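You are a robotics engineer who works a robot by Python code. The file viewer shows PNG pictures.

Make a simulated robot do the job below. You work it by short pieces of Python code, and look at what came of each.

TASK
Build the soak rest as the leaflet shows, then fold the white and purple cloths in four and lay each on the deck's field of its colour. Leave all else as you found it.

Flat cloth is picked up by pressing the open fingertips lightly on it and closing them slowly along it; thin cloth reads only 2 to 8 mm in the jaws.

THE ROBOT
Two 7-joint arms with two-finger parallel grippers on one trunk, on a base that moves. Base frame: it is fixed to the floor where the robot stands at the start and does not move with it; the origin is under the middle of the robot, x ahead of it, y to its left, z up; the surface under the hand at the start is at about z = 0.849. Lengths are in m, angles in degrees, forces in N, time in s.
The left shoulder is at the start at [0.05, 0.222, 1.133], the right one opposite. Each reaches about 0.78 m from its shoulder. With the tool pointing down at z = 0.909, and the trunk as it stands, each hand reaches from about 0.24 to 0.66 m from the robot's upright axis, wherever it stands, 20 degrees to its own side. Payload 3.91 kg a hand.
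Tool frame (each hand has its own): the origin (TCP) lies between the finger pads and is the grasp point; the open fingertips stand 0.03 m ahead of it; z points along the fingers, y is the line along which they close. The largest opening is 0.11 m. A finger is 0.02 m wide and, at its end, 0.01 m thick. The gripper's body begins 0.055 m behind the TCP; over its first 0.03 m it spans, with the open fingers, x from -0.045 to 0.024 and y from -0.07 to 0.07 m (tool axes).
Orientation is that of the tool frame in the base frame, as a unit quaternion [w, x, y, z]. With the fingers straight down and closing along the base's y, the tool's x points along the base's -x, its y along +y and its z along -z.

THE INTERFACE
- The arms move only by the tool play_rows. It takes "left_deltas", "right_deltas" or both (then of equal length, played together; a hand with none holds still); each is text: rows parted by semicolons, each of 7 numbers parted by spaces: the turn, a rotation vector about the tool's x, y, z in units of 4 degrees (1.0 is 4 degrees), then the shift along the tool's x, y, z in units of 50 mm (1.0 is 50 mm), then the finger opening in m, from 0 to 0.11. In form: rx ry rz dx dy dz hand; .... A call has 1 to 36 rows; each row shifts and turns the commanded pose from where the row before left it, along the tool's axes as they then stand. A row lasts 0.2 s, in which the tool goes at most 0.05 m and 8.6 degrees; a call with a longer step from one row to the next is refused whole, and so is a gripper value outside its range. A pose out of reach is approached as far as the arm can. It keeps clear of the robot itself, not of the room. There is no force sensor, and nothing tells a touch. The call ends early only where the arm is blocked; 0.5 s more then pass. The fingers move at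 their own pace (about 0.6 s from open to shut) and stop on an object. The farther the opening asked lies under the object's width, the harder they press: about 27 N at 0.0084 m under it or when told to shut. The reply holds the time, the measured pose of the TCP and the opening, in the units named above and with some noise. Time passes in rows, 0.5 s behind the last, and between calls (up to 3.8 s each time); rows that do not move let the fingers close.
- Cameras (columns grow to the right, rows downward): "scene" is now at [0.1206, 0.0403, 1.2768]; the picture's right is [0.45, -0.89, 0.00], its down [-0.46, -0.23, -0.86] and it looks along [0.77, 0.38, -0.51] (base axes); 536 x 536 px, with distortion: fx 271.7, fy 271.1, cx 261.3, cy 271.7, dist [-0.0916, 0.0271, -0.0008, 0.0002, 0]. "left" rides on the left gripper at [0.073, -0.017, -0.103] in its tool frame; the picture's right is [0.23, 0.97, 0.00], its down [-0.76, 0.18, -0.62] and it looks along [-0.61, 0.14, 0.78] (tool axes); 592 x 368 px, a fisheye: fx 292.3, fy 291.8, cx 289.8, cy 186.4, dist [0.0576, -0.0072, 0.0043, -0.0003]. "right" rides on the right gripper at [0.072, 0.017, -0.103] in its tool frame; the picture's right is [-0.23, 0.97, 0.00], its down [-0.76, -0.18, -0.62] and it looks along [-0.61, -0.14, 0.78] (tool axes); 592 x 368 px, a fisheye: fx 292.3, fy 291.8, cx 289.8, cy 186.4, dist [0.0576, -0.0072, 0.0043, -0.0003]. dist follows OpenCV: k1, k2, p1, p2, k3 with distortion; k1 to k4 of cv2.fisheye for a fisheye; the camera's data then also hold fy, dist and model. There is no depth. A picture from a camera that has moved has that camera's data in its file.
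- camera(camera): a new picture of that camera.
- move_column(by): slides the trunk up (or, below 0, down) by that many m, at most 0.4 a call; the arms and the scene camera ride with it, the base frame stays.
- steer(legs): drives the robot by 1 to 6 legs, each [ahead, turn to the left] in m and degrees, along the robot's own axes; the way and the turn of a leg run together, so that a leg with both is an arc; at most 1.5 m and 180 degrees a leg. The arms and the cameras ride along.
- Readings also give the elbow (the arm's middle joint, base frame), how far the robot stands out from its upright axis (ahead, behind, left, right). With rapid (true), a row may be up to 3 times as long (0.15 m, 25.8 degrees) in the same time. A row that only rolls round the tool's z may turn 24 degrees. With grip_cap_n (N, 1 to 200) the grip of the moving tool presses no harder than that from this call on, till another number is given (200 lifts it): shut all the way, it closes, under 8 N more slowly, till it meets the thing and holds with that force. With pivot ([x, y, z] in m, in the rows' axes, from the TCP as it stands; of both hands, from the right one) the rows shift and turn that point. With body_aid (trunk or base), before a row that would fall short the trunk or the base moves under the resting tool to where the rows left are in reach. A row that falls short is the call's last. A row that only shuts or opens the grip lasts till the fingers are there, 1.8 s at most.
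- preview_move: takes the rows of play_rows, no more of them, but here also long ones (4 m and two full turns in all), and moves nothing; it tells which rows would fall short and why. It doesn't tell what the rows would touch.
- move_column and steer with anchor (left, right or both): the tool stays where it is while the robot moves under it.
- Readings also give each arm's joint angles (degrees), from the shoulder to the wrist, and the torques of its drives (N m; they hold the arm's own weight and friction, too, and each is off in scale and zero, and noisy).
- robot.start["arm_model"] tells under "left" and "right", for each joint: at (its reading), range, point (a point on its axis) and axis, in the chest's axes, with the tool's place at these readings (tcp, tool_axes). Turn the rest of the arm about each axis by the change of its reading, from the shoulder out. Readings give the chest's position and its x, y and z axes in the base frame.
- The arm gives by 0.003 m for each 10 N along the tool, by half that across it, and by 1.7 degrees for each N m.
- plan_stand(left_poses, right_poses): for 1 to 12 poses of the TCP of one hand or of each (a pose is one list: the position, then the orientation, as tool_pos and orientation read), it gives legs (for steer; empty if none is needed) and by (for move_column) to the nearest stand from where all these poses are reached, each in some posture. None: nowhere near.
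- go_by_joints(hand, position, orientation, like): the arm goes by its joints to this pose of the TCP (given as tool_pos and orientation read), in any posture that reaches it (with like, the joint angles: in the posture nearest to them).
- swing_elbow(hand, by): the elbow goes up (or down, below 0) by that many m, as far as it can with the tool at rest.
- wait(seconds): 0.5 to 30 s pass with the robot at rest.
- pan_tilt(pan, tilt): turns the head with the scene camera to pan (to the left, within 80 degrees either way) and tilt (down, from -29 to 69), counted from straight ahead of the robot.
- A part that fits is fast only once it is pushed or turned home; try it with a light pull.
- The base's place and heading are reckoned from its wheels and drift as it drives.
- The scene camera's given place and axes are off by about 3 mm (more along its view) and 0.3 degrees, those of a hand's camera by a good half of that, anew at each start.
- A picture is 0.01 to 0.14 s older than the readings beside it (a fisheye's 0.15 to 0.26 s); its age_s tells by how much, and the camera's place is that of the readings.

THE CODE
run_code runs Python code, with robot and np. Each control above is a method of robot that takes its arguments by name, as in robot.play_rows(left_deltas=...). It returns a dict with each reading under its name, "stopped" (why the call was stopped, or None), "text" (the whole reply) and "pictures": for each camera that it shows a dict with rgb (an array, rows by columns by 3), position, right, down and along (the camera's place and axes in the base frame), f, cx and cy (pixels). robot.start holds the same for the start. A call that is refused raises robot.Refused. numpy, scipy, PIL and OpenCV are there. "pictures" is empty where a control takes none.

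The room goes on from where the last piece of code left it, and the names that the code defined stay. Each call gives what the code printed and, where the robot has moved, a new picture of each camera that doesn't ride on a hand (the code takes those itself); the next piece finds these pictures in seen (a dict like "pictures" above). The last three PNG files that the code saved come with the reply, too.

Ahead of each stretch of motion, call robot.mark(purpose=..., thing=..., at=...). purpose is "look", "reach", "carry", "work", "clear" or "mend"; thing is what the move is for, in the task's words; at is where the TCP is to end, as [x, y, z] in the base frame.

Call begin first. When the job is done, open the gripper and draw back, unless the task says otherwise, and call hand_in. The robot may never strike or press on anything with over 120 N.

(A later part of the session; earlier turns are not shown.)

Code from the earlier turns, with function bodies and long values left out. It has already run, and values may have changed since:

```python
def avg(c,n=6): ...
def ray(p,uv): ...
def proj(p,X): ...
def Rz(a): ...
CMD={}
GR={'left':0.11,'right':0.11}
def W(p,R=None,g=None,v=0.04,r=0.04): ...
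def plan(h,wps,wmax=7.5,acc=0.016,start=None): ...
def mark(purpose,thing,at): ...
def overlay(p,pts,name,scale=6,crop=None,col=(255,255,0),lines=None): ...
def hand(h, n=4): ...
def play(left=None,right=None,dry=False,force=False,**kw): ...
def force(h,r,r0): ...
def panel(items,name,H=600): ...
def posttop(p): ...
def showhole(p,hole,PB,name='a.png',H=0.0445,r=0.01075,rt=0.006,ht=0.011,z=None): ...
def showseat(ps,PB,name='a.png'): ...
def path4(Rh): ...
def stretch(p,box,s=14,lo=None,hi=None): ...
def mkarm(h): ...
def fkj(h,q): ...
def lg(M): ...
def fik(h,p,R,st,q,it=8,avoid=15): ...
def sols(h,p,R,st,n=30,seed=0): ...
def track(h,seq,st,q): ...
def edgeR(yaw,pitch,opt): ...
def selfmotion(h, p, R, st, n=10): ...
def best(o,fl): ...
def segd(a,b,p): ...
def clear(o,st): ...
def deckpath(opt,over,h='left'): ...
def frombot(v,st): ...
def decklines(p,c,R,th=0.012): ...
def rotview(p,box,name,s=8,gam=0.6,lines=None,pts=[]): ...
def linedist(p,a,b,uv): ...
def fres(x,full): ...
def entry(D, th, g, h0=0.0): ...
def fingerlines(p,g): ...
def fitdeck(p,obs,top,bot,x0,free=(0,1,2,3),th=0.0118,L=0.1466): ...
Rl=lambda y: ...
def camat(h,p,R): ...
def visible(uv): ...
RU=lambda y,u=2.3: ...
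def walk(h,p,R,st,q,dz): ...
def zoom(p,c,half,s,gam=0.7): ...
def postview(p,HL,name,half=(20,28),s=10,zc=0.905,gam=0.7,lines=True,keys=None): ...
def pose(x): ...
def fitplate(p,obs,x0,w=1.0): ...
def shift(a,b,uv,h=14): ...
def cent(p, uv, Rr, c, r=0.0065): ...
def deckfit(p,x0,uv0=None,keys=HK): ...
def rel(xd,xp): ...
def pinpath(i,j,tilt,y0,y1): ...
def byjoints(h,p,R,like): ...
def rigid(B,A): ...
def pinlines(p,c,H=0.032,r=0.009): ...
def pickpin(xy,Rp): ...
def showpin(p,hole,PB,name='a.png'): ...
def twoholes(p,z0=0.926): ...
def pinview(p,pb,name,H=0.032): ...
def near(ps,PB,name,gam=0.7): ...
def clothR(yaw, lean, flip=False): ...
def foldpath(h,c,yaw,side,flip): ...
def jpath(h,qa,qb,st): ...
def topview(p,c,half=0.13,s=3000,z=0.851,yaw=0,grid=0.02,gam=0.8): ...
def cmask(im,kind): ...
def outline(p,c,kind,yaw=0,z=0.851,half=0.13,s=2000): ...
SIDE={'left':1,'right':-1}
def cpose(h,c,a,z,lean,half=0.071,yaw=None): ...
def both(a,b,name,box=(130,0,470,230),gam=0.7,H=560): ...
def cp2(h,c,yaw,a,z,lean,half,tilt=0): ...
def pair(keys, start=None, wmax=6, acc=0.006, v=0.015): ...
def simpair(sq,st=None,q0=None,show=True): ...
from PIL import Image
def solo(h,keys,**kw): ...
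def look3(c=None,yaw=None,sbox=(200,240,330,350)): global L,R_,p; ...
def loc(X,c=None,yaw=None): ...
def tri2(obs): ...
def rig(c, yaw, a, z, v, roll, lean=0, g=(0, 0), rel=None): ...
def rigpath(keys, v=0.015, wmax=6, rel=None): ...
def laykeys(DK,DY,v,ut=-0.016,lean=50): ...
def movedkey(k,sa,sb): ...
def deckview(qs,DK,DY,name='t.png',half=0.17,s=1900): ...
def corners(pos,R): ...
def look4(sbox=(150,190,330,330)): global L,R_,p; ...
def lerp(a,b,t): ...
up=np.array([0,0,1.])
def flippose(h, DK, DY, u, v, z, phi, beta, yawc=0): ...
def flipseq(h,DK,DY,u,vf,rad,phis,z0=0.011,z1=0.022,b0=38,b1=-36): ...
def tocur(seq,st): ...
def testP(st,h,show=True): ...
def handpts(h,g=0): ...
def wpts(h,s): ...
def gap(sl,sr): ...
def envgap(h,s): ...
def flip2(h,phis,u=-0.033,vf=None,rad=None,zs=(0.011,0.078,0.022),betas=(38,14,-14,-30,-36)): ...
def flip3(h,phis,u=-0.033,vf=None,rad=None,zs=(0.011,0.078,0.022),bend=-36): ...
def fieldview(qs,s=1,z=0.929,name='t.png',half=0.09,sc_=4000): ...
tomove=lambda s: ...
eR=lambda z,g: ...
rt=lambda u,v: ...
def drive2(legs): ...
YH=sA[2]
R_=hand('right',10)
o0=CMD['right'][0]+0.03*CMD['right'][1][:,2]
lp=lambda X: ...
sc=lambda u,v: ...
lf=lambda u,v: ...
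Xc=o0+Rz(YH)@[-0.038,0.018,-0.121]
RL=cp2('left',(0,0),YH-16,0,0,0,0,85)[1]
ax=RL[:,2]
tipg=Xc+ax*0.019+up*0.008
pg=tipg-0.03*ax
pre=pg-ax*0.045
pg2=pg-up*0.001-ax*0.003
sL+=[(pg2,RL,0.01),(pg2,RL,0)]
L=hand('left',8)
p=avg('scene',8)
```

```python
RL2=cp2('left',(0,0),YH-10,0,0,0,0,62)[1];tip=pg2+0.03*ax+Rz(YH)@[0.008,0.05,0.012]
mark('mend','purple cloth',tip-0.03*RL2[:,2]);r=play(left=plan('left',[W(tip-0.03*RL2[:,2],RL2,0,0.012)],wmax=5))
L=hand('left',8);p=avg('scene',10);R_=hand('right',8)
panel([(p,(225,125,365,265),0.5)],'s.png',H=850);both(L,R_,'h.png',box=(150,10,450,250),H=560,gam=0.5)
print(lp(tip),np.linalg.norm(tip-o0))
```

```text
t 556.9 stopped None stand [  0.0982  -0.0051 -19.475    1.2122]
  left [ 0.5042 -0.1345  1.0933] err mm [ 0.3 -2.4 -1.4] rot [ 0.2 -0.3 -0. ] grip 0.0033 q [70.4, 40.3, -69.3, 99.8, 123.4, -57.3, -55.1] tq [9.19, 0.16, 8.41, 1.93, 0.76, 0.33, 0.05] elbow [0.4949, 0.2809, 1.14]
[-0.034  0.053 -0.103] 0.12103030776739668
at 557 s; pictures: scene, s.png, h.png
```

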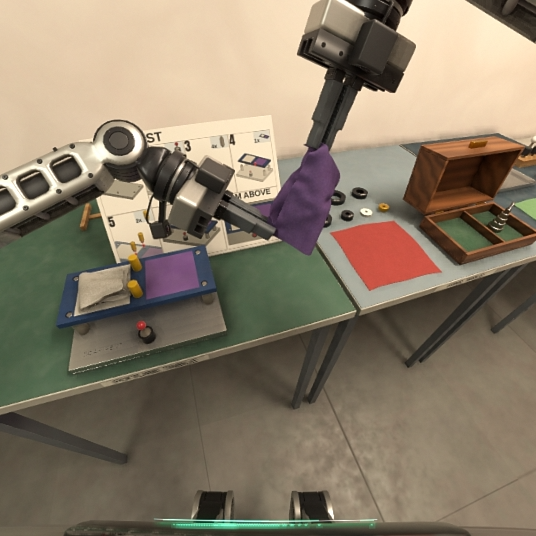

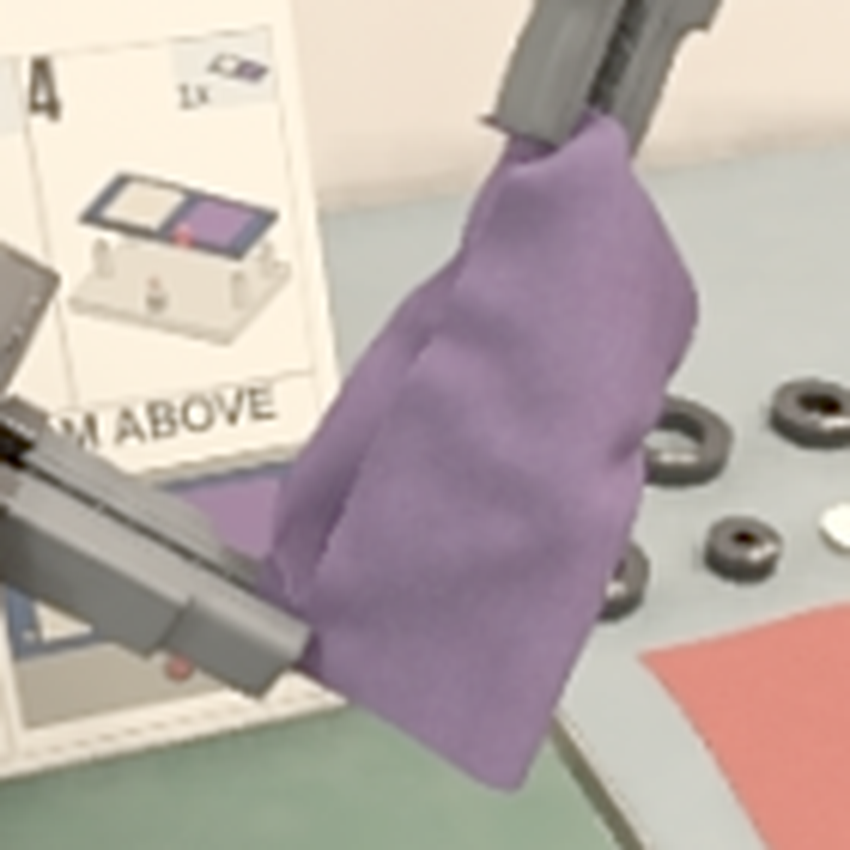

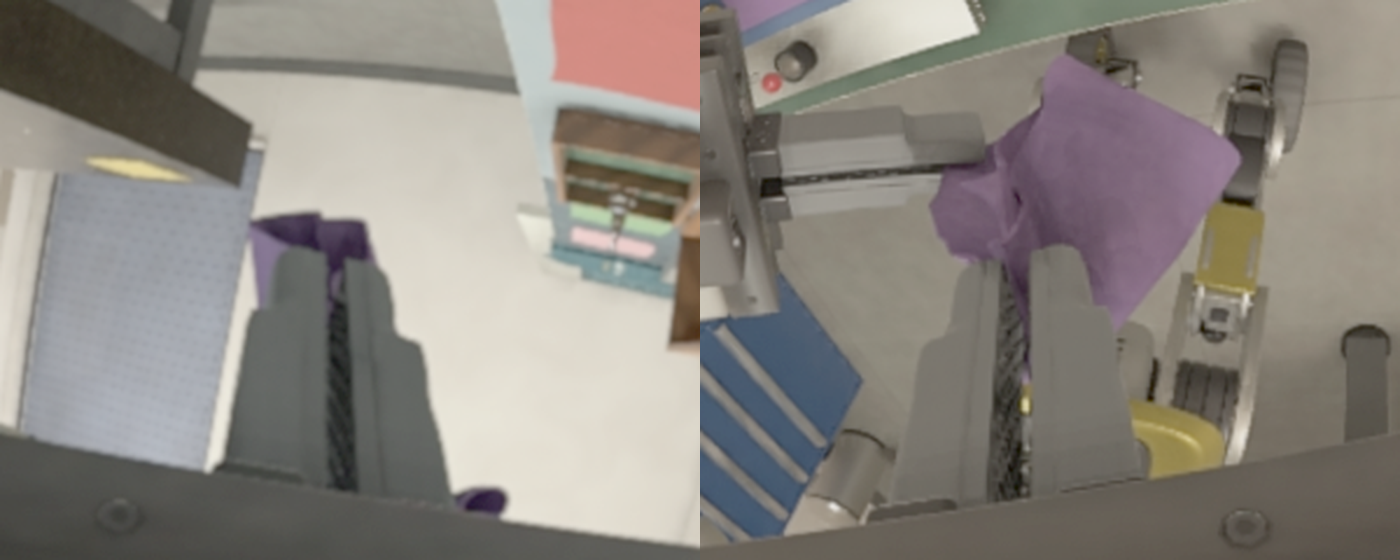

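```python
cS=np.array([0.53,-0.215]);YS=-8
def tipof(s): return s[0]+0.03*s[1][:,2]
def both_to(eL,eR_,n):
    t=np.linspace(0,1,n+1)[1:];t=t*t*(3-2*t)*0.6+0.4*t;o={}
    for h,e in (('left',eL),('right',eR_)):
        a=(tipof(CMD[h]),CMD[h][1],GR[h]);b=(tipof(e),e[1],e[2] if len(e)>2 else GR[h])
        o[h]=[(x[0]-0.03*x[1][:,2],x[1],x[2]) for x in (lerp(a,b,k) for k in t)]
    return o
k1=(*cS,YS,0,0.215,10,0.066,14,0)
sq=both_to(cp2('left',cS,*k1[2:8]),cp2('right',cS,*k1[2:8]),18)
print([round(float(np.linalg.norm(tipof(a)-tipof(b))),3) for a,b in zip(sq['left'],sq['right'])],min(gap(a,b) for a,b in zip(sq['left'],sq['right'])));simpair(sq)
mark('mend','purple cloth',sq['left'][-1][0]);r=play(**sq);k0=k1
L=hand('left',8);p=avg('scene',10);R_=hand('right',8)
panel([(p,(210,160,370,300),0.5)],'s.png',H=850);both(L,R_,'h.png',box=(150,10,450,250),H=560,gam=0.5)
```

```text
[0.119, 0.118, 0.115, 0.113, 0.111, 0.11, 0.109, 0.108, 0.109, 0.11, 0.112, 0.115, 0.118, 0.121, 0.124, 0.127, 0.13, 0.132] 0.086
   left 18 err 0.0 marg 38 min [ 71  25 -91 100  91 -77 -54] max [101  41 -70 104 123 -57  -4] wrist r 0.42
   right 18 err 0.0 marg 11 min [ 104   24  -98   71  105 -104 -133] max [105  41 -80  96 122 -73 -49] wrist r 0.5
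   forearm gap 0.238
t 561.1 stopped None stand [  0.0978  -0.0033 -19.475    1.2109]
  left [ 0.5347 -0.1445  1.0901] err mm [-0.5 -2.7 -2.6] rot [ 0.4 -0.3  0. ] grip 0.0032 q [101.8, 23.9, -92.8, 99.4, 91.6, -75.9, -3.3] tq [9.11, -0.53, 8.35, -1.2, -0.33, 0.22, -0.06] elbow [0.5136, 0.1946, 1.267]
  right [ 0.5124 -0.2878  1.0935] err mm [-2.4 -1.   0.8] rot [ 0.4  0.3 -0.8] grip 0.0043 q [102.0, 41.5, -94.6, 96.1, 103.3, -75.6, -47.9] tq [10.96, -1.73, 4.36, -1.15, 0.04, 0.19, 0.05] elbow [0.2275, -0.4779, 1.2595]
at 561 s; pictures: scene, s.png, h.png
```

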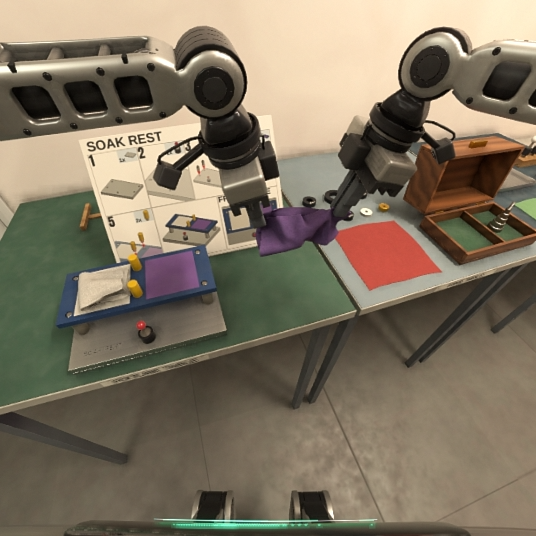

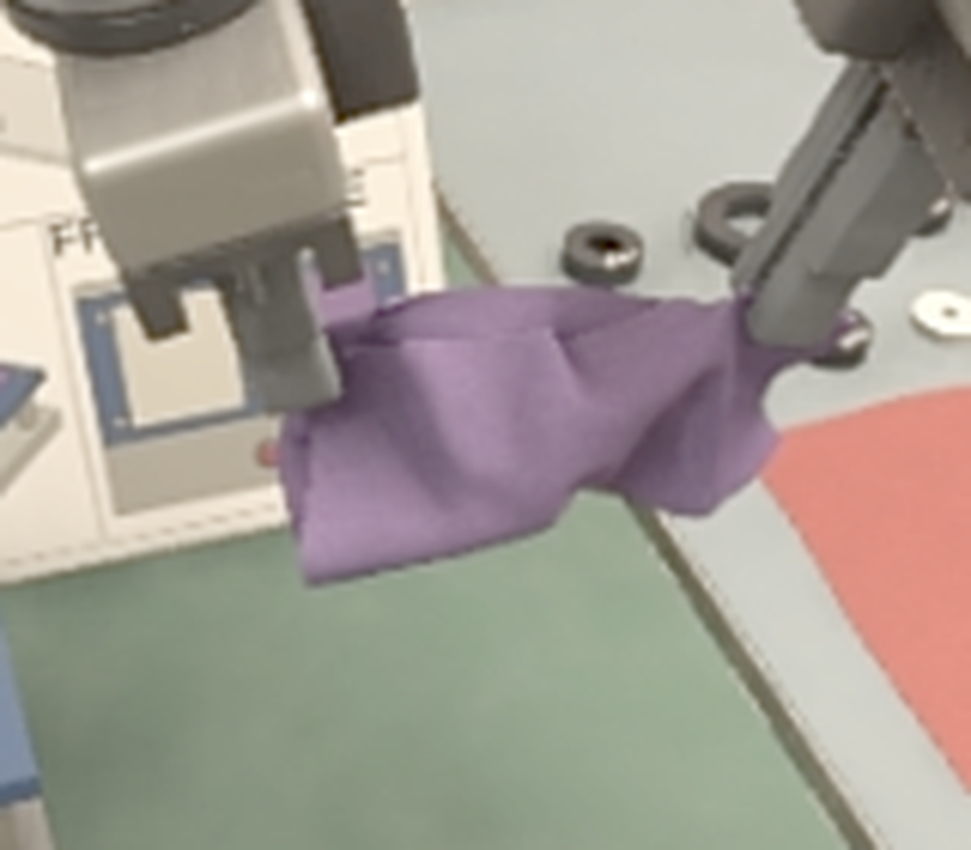

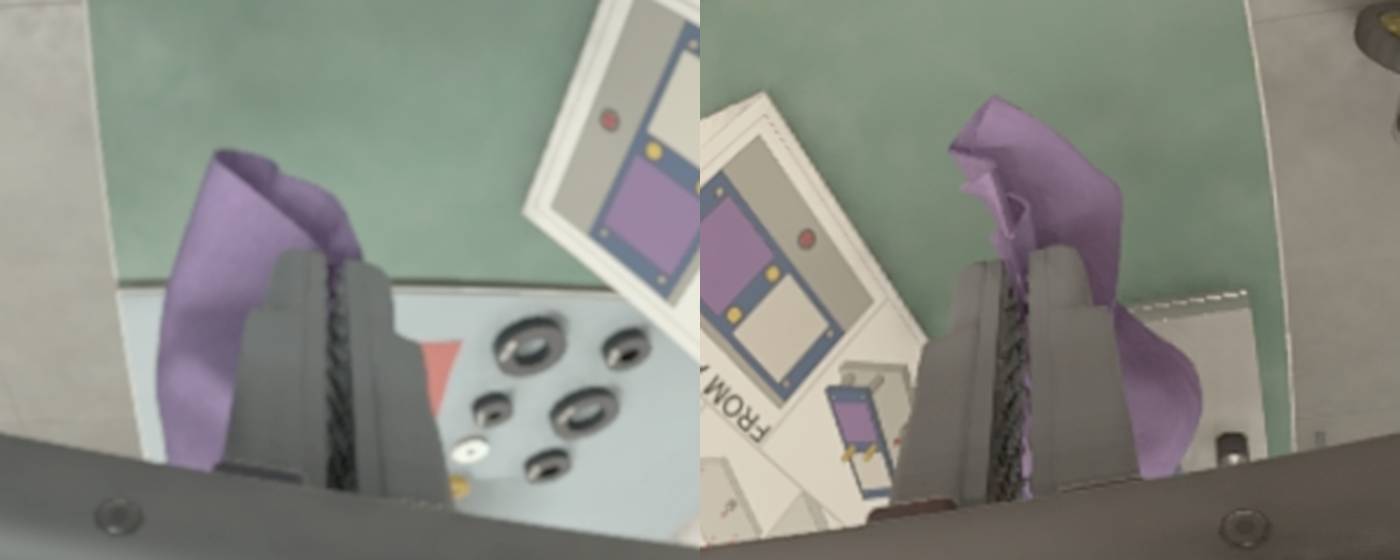

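```python
YS=-5.5;cF=np.array([0.585,-0.222])
ks=[k0,(*cF,YS,-0.035,0.09,12,0.070,10,0),(*cF,YS,-0.045,0.048,18,0.071,8,0),(*cF,YS,-0.088,0.009,30,0.071,5,0)]
sq=pair(ks,v=0.02);simpair(sq);print([min(envgap('left',s).values()) for s in sq['left']][-4:])
mark('mend','purple cloth',sq['left'][-1][0]);r=play(**sq);k0=ks[-1]
L=hand('left',6);p=avg('scene',6);R_=hand('right',6)
panel([(p,(200,200,380,350),0.6)],'s.png',H=700);both(L,R_,'h.png',box=(150,10,450,250),H=480,gam=0.55)
```

```text
left 14 err 0.0 marg 31 min [  84   10 -116   95   46  -76   -4] max [101  24 -93 105  91 -66  33] wrist r 0.32
   right 14 err 0.0 marg 31 min [  80   37 -111   90   41  -75  -53] max [101  46 -95 113 102 -50 -17] wrist r 0.4
   forearm gap 0.18
[0.057, 0.056, 0.056, 0.056]
t 564.3 stopped None stand [  0.0978  -0.0033 -19.4696   1.2114]
  left [ 0.491  -0.1417  0.8824] err mm [ 1.4 -2.8 -1.5] rot [-0.2 -0.6 -0.2] grip 0.0032 q [82.7, 9.9, -115.6, 104.7, 44.0, -76.5, 32.2] tq [8.08, -0.39, 6.52, 1.33, -0.3, -0.2, -0.01] elbow [0.5083, 0.1219, 1.1651]
  right [ 0.4748 -0.2867  0.8846] err mm [-0.7 -1.3  0.7] rot [ 0.2 -0.5 -0.8] grip 0.0035 q [78.2, 46.6, -109.6, 113.7, 40.2, -50.8, -16.5] tq [6.8, 1.62, 2.76, 1.65, 0.11, -0.18, 0.05] elbow [0.2022, -0.494, 1.1613]
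at 564 s; pictures: scene, s.png, h.png
```

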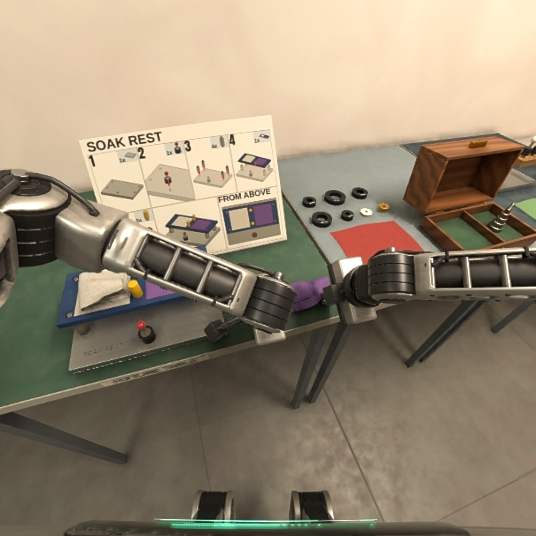

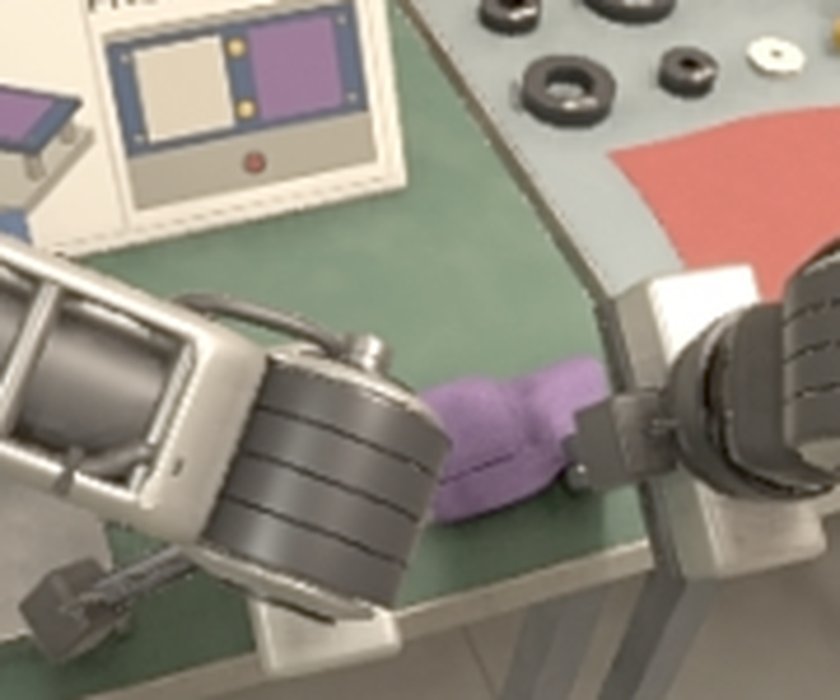

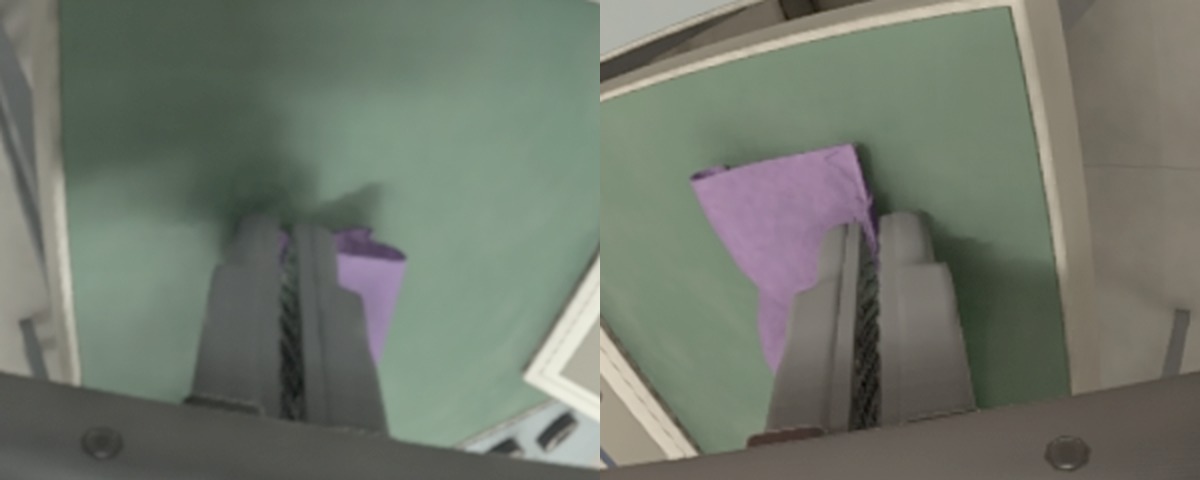

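```python
pre={h:[cp2(h,cF,YS,-0.088,z,30,0.071,5)+(g,) for z,g in ((0.010,0.01),(0.013,0.02))] for h in SIDE}
ks=[(*cF,YS,-0.088,0.013,30,0.071,5,0.02),(*cF,YS,-0.098,0.035,26,0.074,4,0.024),(*cF,YS,-0.07,0.075,4,0.08,4,0.024)]
s_=pair(ks,v=0.016);sq={h:pre[h]+s_[h] for h in SIDE}
mark('clear','purple cloth',sq['left'][-1][0]);r=play(**sq);k0=ks[-1]
L=hand('left',8);p=avg('scene',8);R_=hand('right',8)
panel([(p,(225,235,365,345),0.6)],'s.png',H=700);both(L,R_,'h.png',box=(170,0,430,220),H=560,gam=0.55)
Image.fromarray(np.hstack([topview(q,cF-[0.04,0],0.11,2100,0.853,YS,0.01,0.6) for q in (L,p,R_)])).save('t.png')
```

```text
t 566.8 stopped None stand [  0.0977  -0.0037 -19.475    1.2128]
  left [ 0.5204 -0.1358  0.9525] err mm [-0.7 -2.4 -1.4] rot [-0.3 -0.3 -0.3] grip 0.0234 q [88.1, 18.0, -100.9, 93.8, 82.9, -74.6, 0.9] tq [9.41, -0.78, 8.15, 0.54, -0.23, 0.09, 0.03] elbow [0.5162, 0.1632, 1.1995]
  right [ 0.5027 -0.2991  0.9533] err mm [-2.7 -2.3 -0.6] rot [ 0.8 -0.  -0.8] grip 0.0241 q [91.3, 36.3, -104.9, 93.3, 91.0, -69.8, -46.8] tq [10.44, 0.11, 4.0, 0.17, -0.06, 0.2, 0.08] elbow [0.2565, -0.466, 1.2135]
at 567 s; pictures: scene, s.png, h.png, t.png
```

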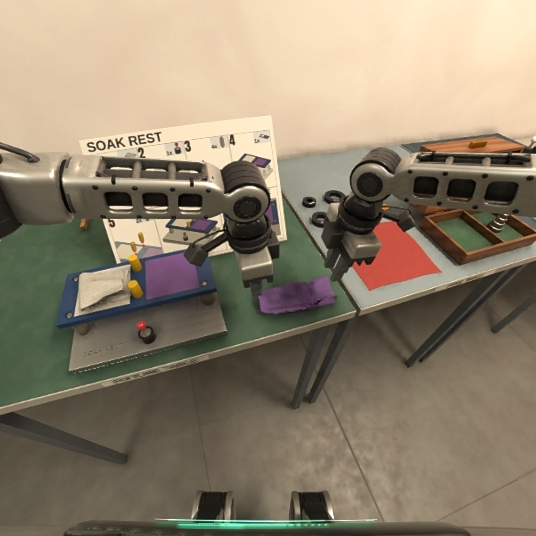

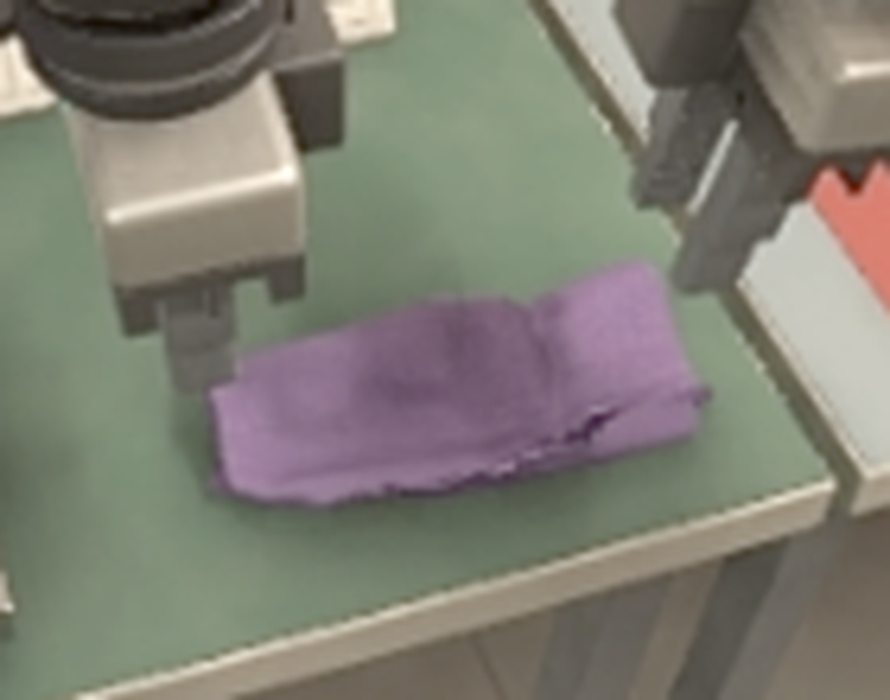

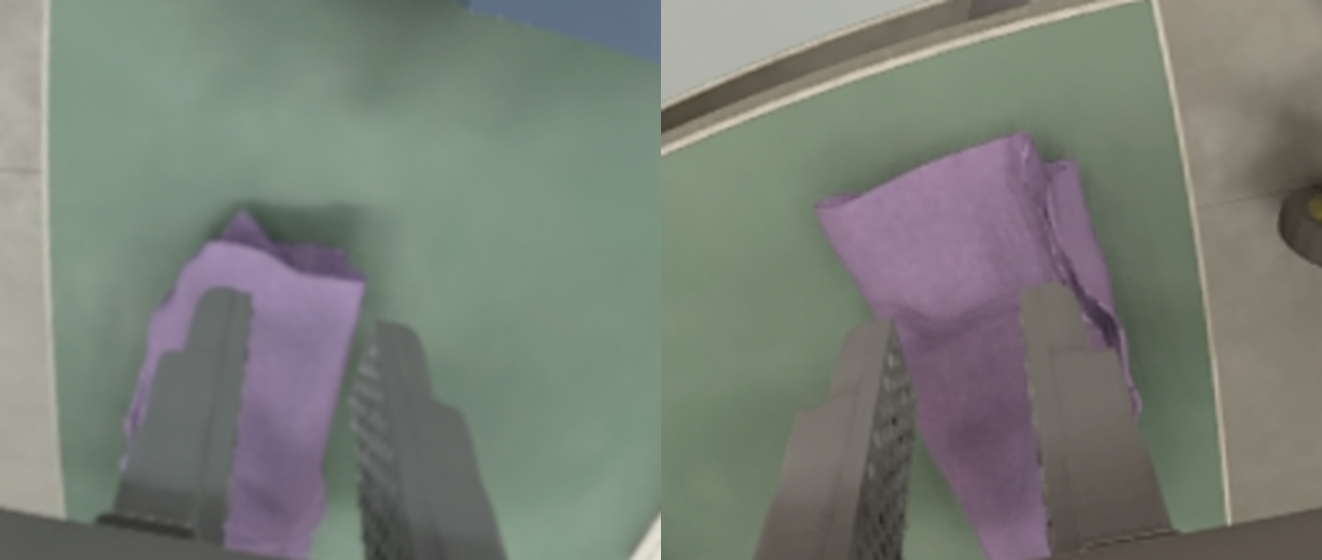

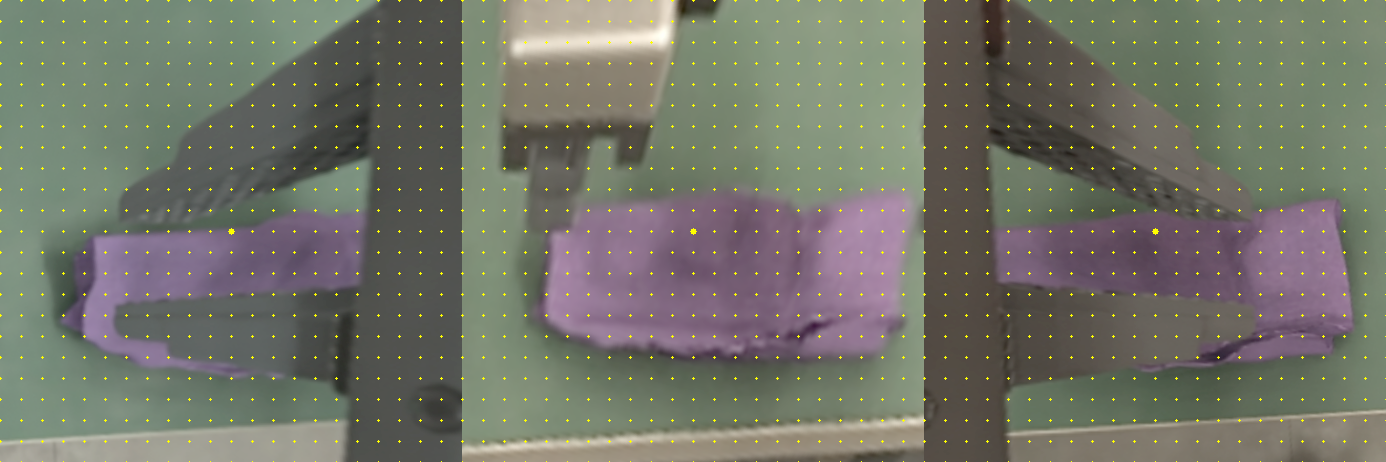

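```python
lc=lambda X:np.round(Rz(YS).T@(X-[*cF,0.849]),4)
sc=lambda u,v:(p,225+u/6.36-.5,235+v/6.36-.5);lf=lambda u,v:(L,170+u/2.545-.5,v/2.545-.5);rt=lambda u,v:(R_,170+(u-661)/2.545-.5,v/2.545-.5)
for nm,ob in dict(topFL=[sc(230,487),lf(208,243)],topBL=[sc(212,392),lf(365,283)],botFL=[sc(208,484),lf(243,208)],topFR=[sc(712,392),rt(1027,132)],botFR=[sc(695,432),rt(1075,160)],BR=[sc(650,262),rt(817,207)],edge=[sc(320,503),lf(152,320)]).items():
    X,e=tri2(ob);print(nm,lc(X),e)
panel([(L,(210,70,330,190),0.5),(R_,(270,35,390,175),0.5)],'h.png',H=700)
```

```text
topFL [-0.0903  0.0702  0.0166] [array([-0.6,  0.6]), array([0.7, 2.3])]
topBL [-0.0436  0.0636  0.0072] [array([ 0.1, -0.2]), array([-0.2, -0.5])]
botFL [-0.0817  0.0765  0.0066] [array([-1.,  1.]), array([1., 4.])]
topFR [-0.0877 -0.1006  0.0112] [array([-0.2, -0.2]), array([ 0.6, -0.6])]
botFR [-0.0988 -0.0896  0.0072] [array([-0.4, -0.3]), array([ 1.2, -1.3])]
BR [-0.0336 -0.0977  0.0215] [array([-0.5, -0.7]), array([ 2.2, -2.2])]
edge [-0.1029  0.0434  0.0164] [array([-0.4,  0.5]), array([0.6, 1.6])]
at 567 s; pictures: h.png
```

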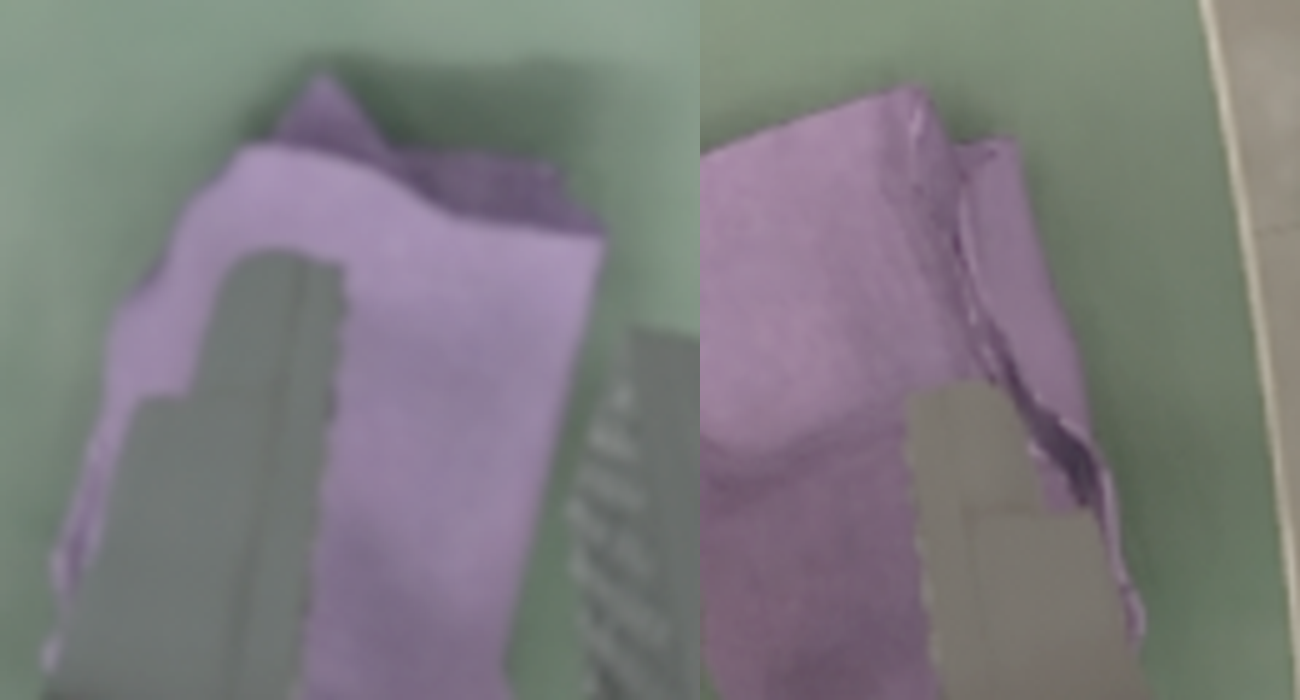

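```python
PL=lambda z,g,a=-0.077:cp2('left',cF,YS,a,z,0,0.054,0)+(g,)
PR=lambda z,g,a=-0.068:cp2('right',cF,YS,a,z,0,0.083,0)+(g,)
sq={'left':plan('left',[W(*PL(0.03,0.022),0.018,0.01),W(*PL(0.014,0.022),0.01)]),'right':plan('right',[W(*PR(0.03,0.022),0.018,0.01),W(*PR(0.014,0.022),0.01)])}
mark('reach','purple cloth',PL(0.004,0)[0]);r0=play(**sq)
r1=play(left=[PL(0.008,0.022),PL(0.004,0.022)],right=[PR(0.007,0.022),PR(0.002,0.022)])
for h in SIDE: print(h,np.round(force(h,r1,r0),1))
L=hand('left',6);R_=hand('right',6);both(L,R_,'h.png',box=(190,40,410,220),H=540,gam=0.55)
```

```text
t 568.5 stopped None stand [  0.0978  -0.0037 -19.475    1.2126]
  left [ 0.513  -0.1638  0.8912] err mm [-0.5 -2.9 -1.8] rot [-0.  -0.3 -0.3] grip 0.0223 q [81.8, 8.1, -104.0, 79.1, 84.2, -73.5, -3.6] tq [9.77, -1.34, 7.87, 0.21, 0.05, -0.04, -0.03] elbow [0.5056, 0.1108, 1.1658]
  right [ 0.507  -0.2986  0.8917] err mm [-2.4 -0.5 -1.3] rot [ 0.5  0.1 -0.5] grip 0.0223 q [85.9, 29.7, -109.0, 84.4, 88.9, -68.6, -48.1] tq [11.4, 0.17, 4.08, 0.18, -0.02, -0.09, 0.02] elbow [0.2774, -0.4412, 1.1882]
t 569.3 stopped None stand [  0.0975  -0.0036 -19.475    1.2113]
  left [ 0.5137 -0.1628  0.8842] err mm [ 0.2 -1.9  1.2] rot [-0.  -0.3 -0.3] grip 0.0223 q [80.7, 7.9, -104.4, 78.3, 83.5, -72.8, -3.9] tq [8.79, -0.75, 6.27, 0.52, 0.01, 0.05, -0.03] elbow [0.5035, 0.1123, 1.1606]
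  right [ 0.509  -0.2995  0.8844] err mm [-0.4 -1.4  3.4] rot [ 0.5  0.1 -0.5] grip 0.0222 q [84.7, 29.0, -109.0, 82.7, 88.5, -67.9, -48.7] tq [9.13, -0.99, 3.24, -0.46, -0.13, 0.33, 0.01] elbow [0.2817, -0.4403, 1.1827]
left [-0.3  1.7 -2.5]
right [ 4.2  1.4 -7.7]
at 569 s; pictures: scene, h.png
```

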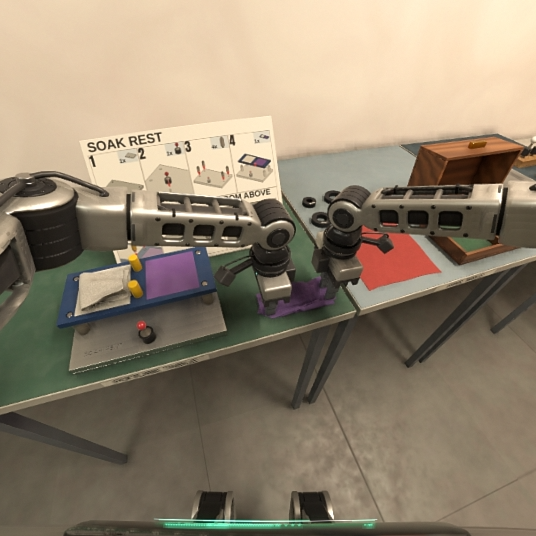

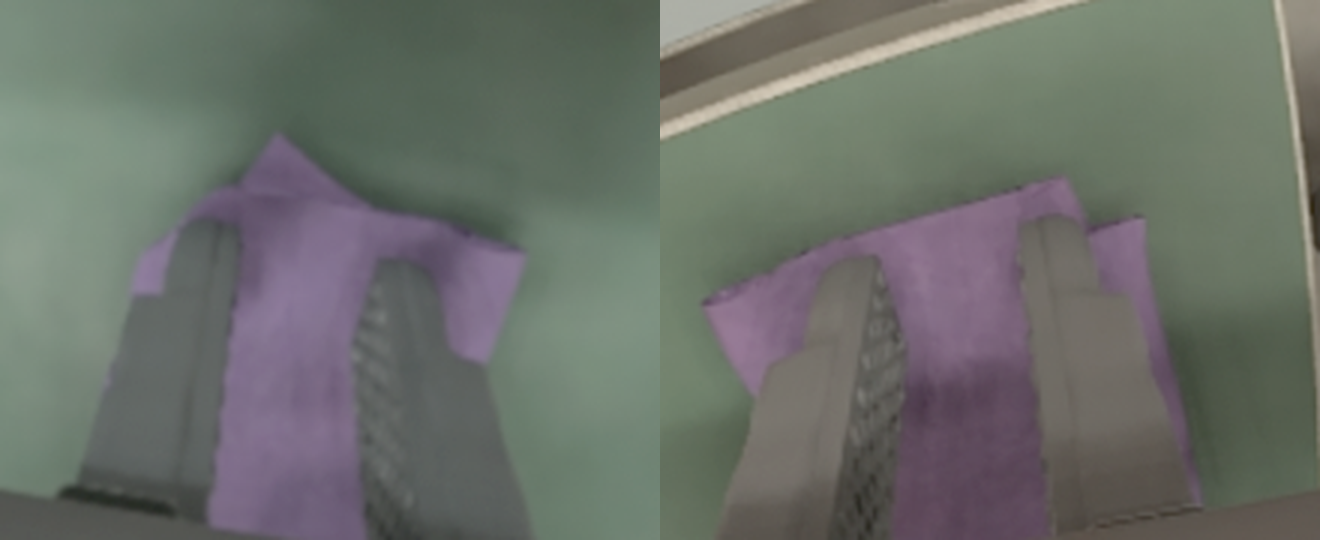

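```python
mark('work','purple cloth',PL(0.06,0,-0.05)[0])
r=play(left=[PL(0.0038,g) for g in (0.016,0.01,0.005,0)],right=[PR(0.003,g) for g in (0.016,0.01,0.005,0)])
zs=[(0.008,0),(0.018,0.003),(0.032,0.01),(0.046,0.02),(0.056,0.028),(0.06,0.032)]
r=play(left=[PL(z,0,-0.077+d) for z,d in zs],right=[PR(z,0,-0.068+d) for z,d in zs])
L=hand('left',6);p=avg('scene',8);R_=hand('right',6)
panel([(p,(225,235,365,345),0.6)],'s.png',H=700);both(L,R_,'h.png',box=(170,0,430,220),H=560,gam=0.55)
```

```text
t 575.3 stopped None stand [  0.0978  -0.0037 -19.475    1.2111]
  left [ 0.5144 -0.1659  0.8835] err mm [ 0.9 -5.   0.7] rot [ 0.2 -0.6 -0.3] grip 0.0052 q [80.8, 7.5, -104.3, 77.8, 83.6, -73.2, -3.9] tq [8.04, -1.15, 5.31, 1.0, 0.45, -0.03, -0.03] elbow [0.5022, 0.1087, 1.1603]
  right [ 0.5081 -0.2985  0.8834] err mm [-1.3 -0.4  1.4] rot [ 0.3 -0.2 -0.5] grip 0.0016 q [84.9, 29.3, -109.1, 83.5, 88.0, -67.7, -48.1] tq [9.95, -0.51, 3.45, -0.3, -0.06, 0.18, 0.04] elbow [0.2785, -0.4382, 1.1801]
t 576.9 stopped None stand [  0.0978  -0.0037 -19.475    1.2129]
  left [ 0.5444 -0.1661  0.9381] err mm [-1.  -2.2 -0.9] rot [ 0.1 -0.5 -0.3] grip 0.0023 q [85.4, 8.5, -100.1, 75.1, 87.8, -78.5, -9.2] tq [10.68, -0.17, 7.73, 0.71, -0.15, 0.02, 0.02] elbow [0.5083, 0.1124, 1.1834]
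  right [ 0.5403 -0.3029  0.9377] err mm [-0.9 -1.7 -1.3] rot [ 0.3 -0.2 -0.5] grip 0.0016 q [89.6, 26.4, -106.3, 77.4, 93.6, -73.6, -52.9] tq [11.88, 0.06, 3.89, -0.08, -0.05, 0.05, 0.07] elbow [0.2899, -0.4335, 1.2049]
at 577 s; pictures: scene, s.png, h.png
```

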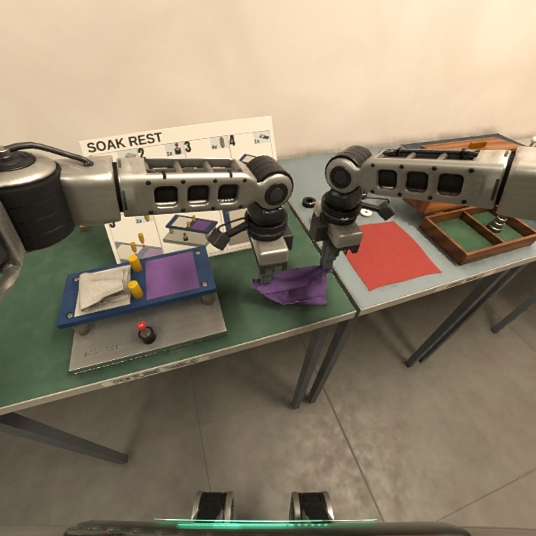

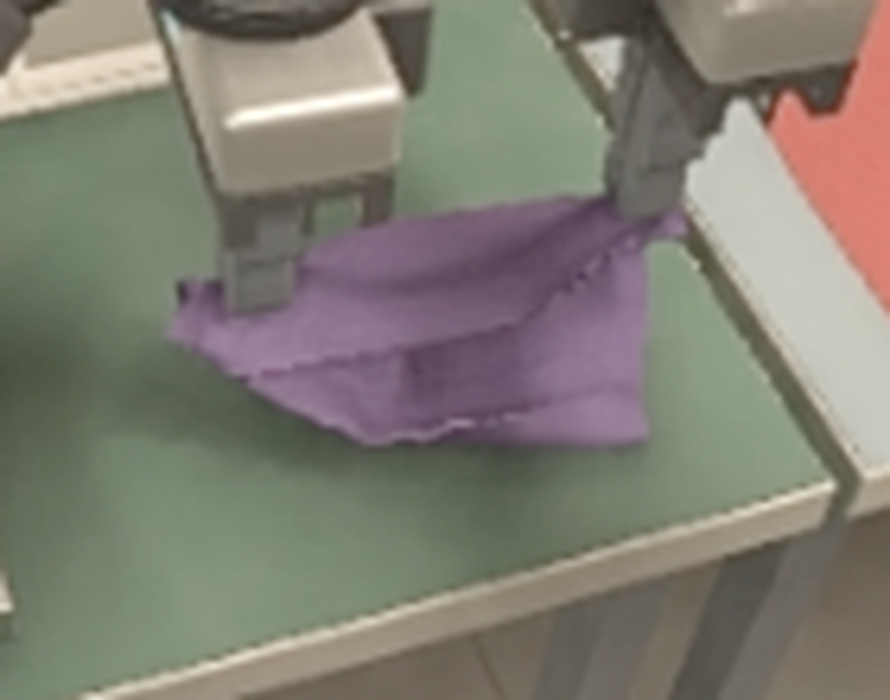

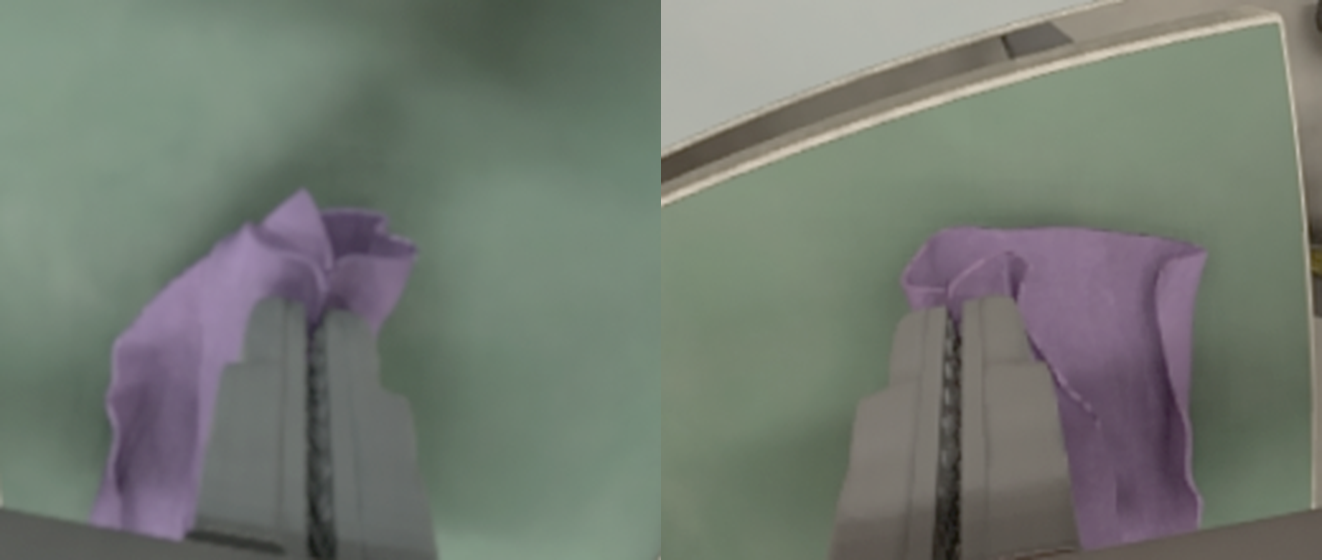

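```python
for nm,ob in dict(kink=[sc(372,443),lf(115,345)],c4=[sc(168,335),lf(303,188)],c4b=[sc(180,285),lf(303,188)],c3=[sc(168,335),lf(250,225)],FR=[sc(648,440),rt(1206,250)],e2=[sc(465,432),rt(1200,505)]).items():
    X,e=tri2(ob);print(nm,lc(X),e)
panel([(L,(200,55,350,190),0.5),(p,(240,265,320,315),0.5)],'h.png',H=560)
```

```text
kink [-0.0885  0.023   0.0229] [array([-0.8,  0.7]), array([0.5, 3.1])]
c4 [-0.0512  0.0821  0.0515] [array([-1.1,  0.6]), array([-0.1,  5.2])]
c4b [-0.0519  0.0827  0.0733] [array([-3.6,  1.9]), array([-1.1, 18.5])]
c3 [-0.0606  0.0807  0.0653] [array([ 0.3, -0.2]), array([-0.1, -1.7])]
FR [-0.0986 -0.0718  0.0094] [array([-0.6, -0.3]), array([ 1.3, -1.7])]
e2 [-0.0901 -0.0052  0.0302] [array([-1.8, -1.7]), array([ 4.5, -5.1])]
at 577 s; pictures: h.png
```

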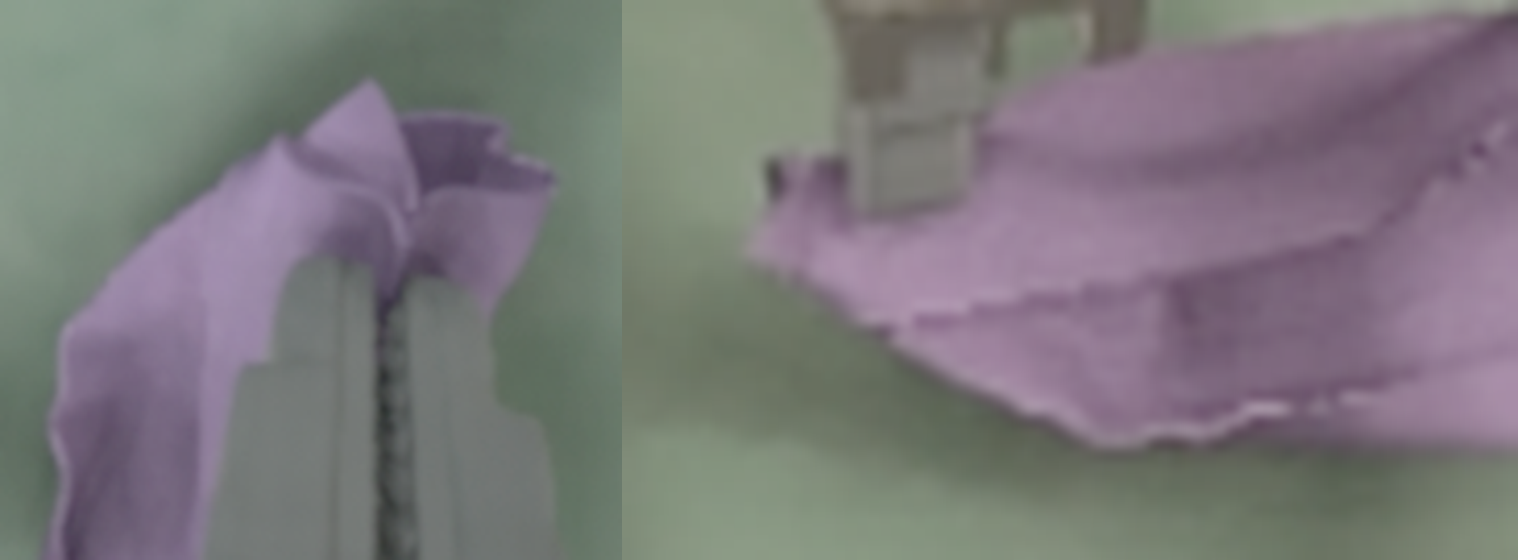

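```python
P0,R0=CMD['right']
pre=[(P0,R0,0.012),(P0+up*0.004,R0,0.022)]
PRs=lambda z,a=-0.079,v=0.010:cp2('right',cF,YS,a,z,14,-v,32)
w1=cp2('right',cF,YS,-0.062,0.085,8,0.06,14);w2=PRs(0.055,-0.084,0.002)
sR=pre+plan('right',[W(*w1,0.012,0.02,0.015),W(*w2,0.004,0.02,0.015),W(*PRs(0.016),0.0,0.012)],start=pre[-1])
eL=cp2('left',cF,YS,-0.045,0.05,0,0.056,14);sL=plan('left',[W(*eL,0,0.01)],wmax=3)
sL=[CMD['left']+(0,)]*2+sL;sL+=[sL[-1]]*(len(sR)-len(sL))
print(len(sR),[gap(a,b) for a,b in zip(sL,sR)]);simpair({'left':sL,'right':sR})
mark('reach','purple cloth',PRs(0.007)[0]);r0=play(left=sL,right=sR)
L=hand('left',6);p=avg('scene',6);R_=hand('right',6)
panel([(p,(225,235,365,345),0.6)],'s.png',H=600);both(L,R_,'h.png',box=(170,0,430,220),H=500,gam=0.55)
```

```text
12 [0.047, 0.047, 0.051, 0.056, 0.058, 0.054, 0.049, 0.043, 0.036, 0.035, 0.038, 0.04]
   left 12 err 0.0 marg 32 min [  81    9 -100   75   85  -79  -10] max [ 85  20 -97  86  88 -66  -9] wrist r 0.46
   right 12 err 0.0 marg 41 min [  74   26 -106   77   94  -74  -61] max [ 90  43 -98 100  97 -41 -52] wrist r 0.47
   forearm gap 0.137
t 579.9 stopped None stand [  0.0986  -0.0041 -19.475    1.2117]
  left [ 0.5456 -0.1578  0.9262] err mm [-0.7 -3.1 -1.9] rot [ 0.1 -0.5 -0.2] grip 0.0023 q [82.4, 19.1, -98.6, 85.4, 85.3, -64.7, -9.3] tq [10.17, -0.93, 8.44, 0.81, 0.04, 0.2, -0.03] elbow [0.5158, 0.1647, 1.17]
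  right [ 0.499  -0.2202  0.8894] err mm [-0.7 -0.5 -0.3] rot [ 0.4  0.2 -0.6] grip 0.0 q [73.0, 40.5, -98.7, 95.7, 95.3, -41.5, -60.5] tq [10.0, 0.49, 4.19, 1.46, 0.13, 0.63, 0.11] elbow [0.2292, -0.473, 1.1388]
at 580 s; pictures: scene, s.png, h.png
```

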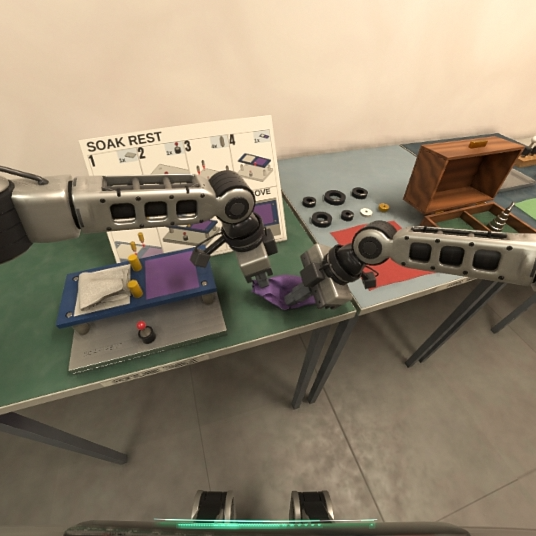

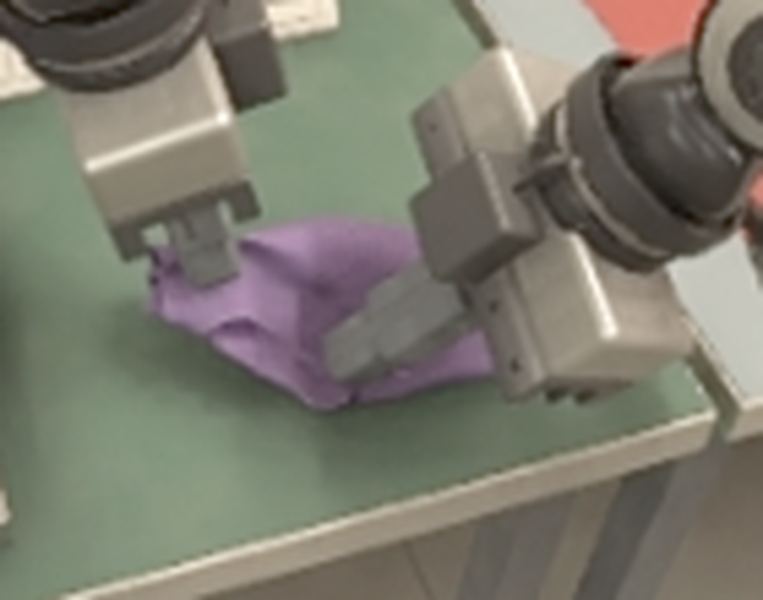

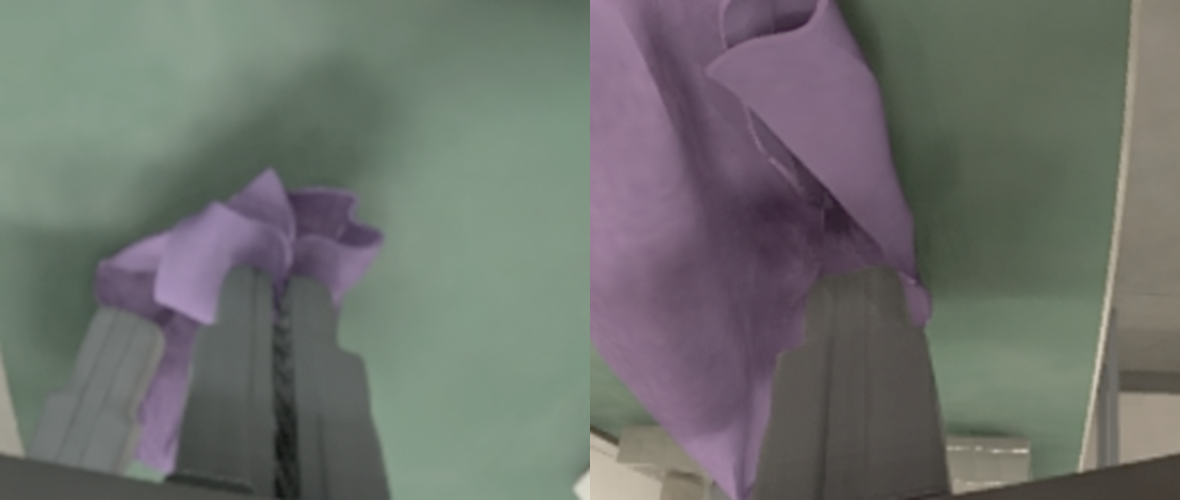

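```python
sR=plan('right',[W(*PRs(0.034,-0.092,0.012),0,0.012,0.008),W(*PRs(0.03,-0.098,0.02),0,0.008)])
eL=cp2('left',cF,YS,-0.042,0.056,0,0.054,14);sL=plan('left',[W(*eL,0,0.006)]);sL+=[sL[-1]]*(len(sR)-len(sL))
print([gap(a,b) for a,b in zip(sL,sR)])
r0=play(left=sL,right=sR)
L=hand('left',8);p=avg('scene',8);R_=hand('right',8)
panel([(p,(235,255,335,325),0.6)],'s.png',H=600);both(L,R_,'h.png',box=(170,0,430,220),H=560,gam=0.55)
```

```text
[0.038, 0.036, 0.035, 0.036]
t 581.3 stopped None stand [  0.0985  -0.0041 -19.475    1.2119]
  left [ 0.5486 -0.1594  0.9314] err mm [-0.5 -2.4 -2.7] rot [ 0.1 -0.5 -0.2] grip 0.0023 q [82.9, 18.8, -98.1, 84.8, 86.0, -65.4, -9.9] tq [10.01, -0.71, 8.41, 0.92, 0.03, 0.19, -0.02] elbow [0.5156, 0.1655, 1.1749]
  right [ 0.482  -0.2102  0.9034] err mm [ 0.3 -2.3 -0.3] rot [ 0.3  0.1 -0.7] grip 0.0 q [75.7, 42.4, -100.7, 102.1, 91.9, -40.6, -54.1] tq [9.35, 0.06, 4.29, 1.33, 0.08, 0.68, 0.05] elbow [0.2233, -0.48, 1.1493]
at 581 s; pictures: scene, s.png, h.png
```

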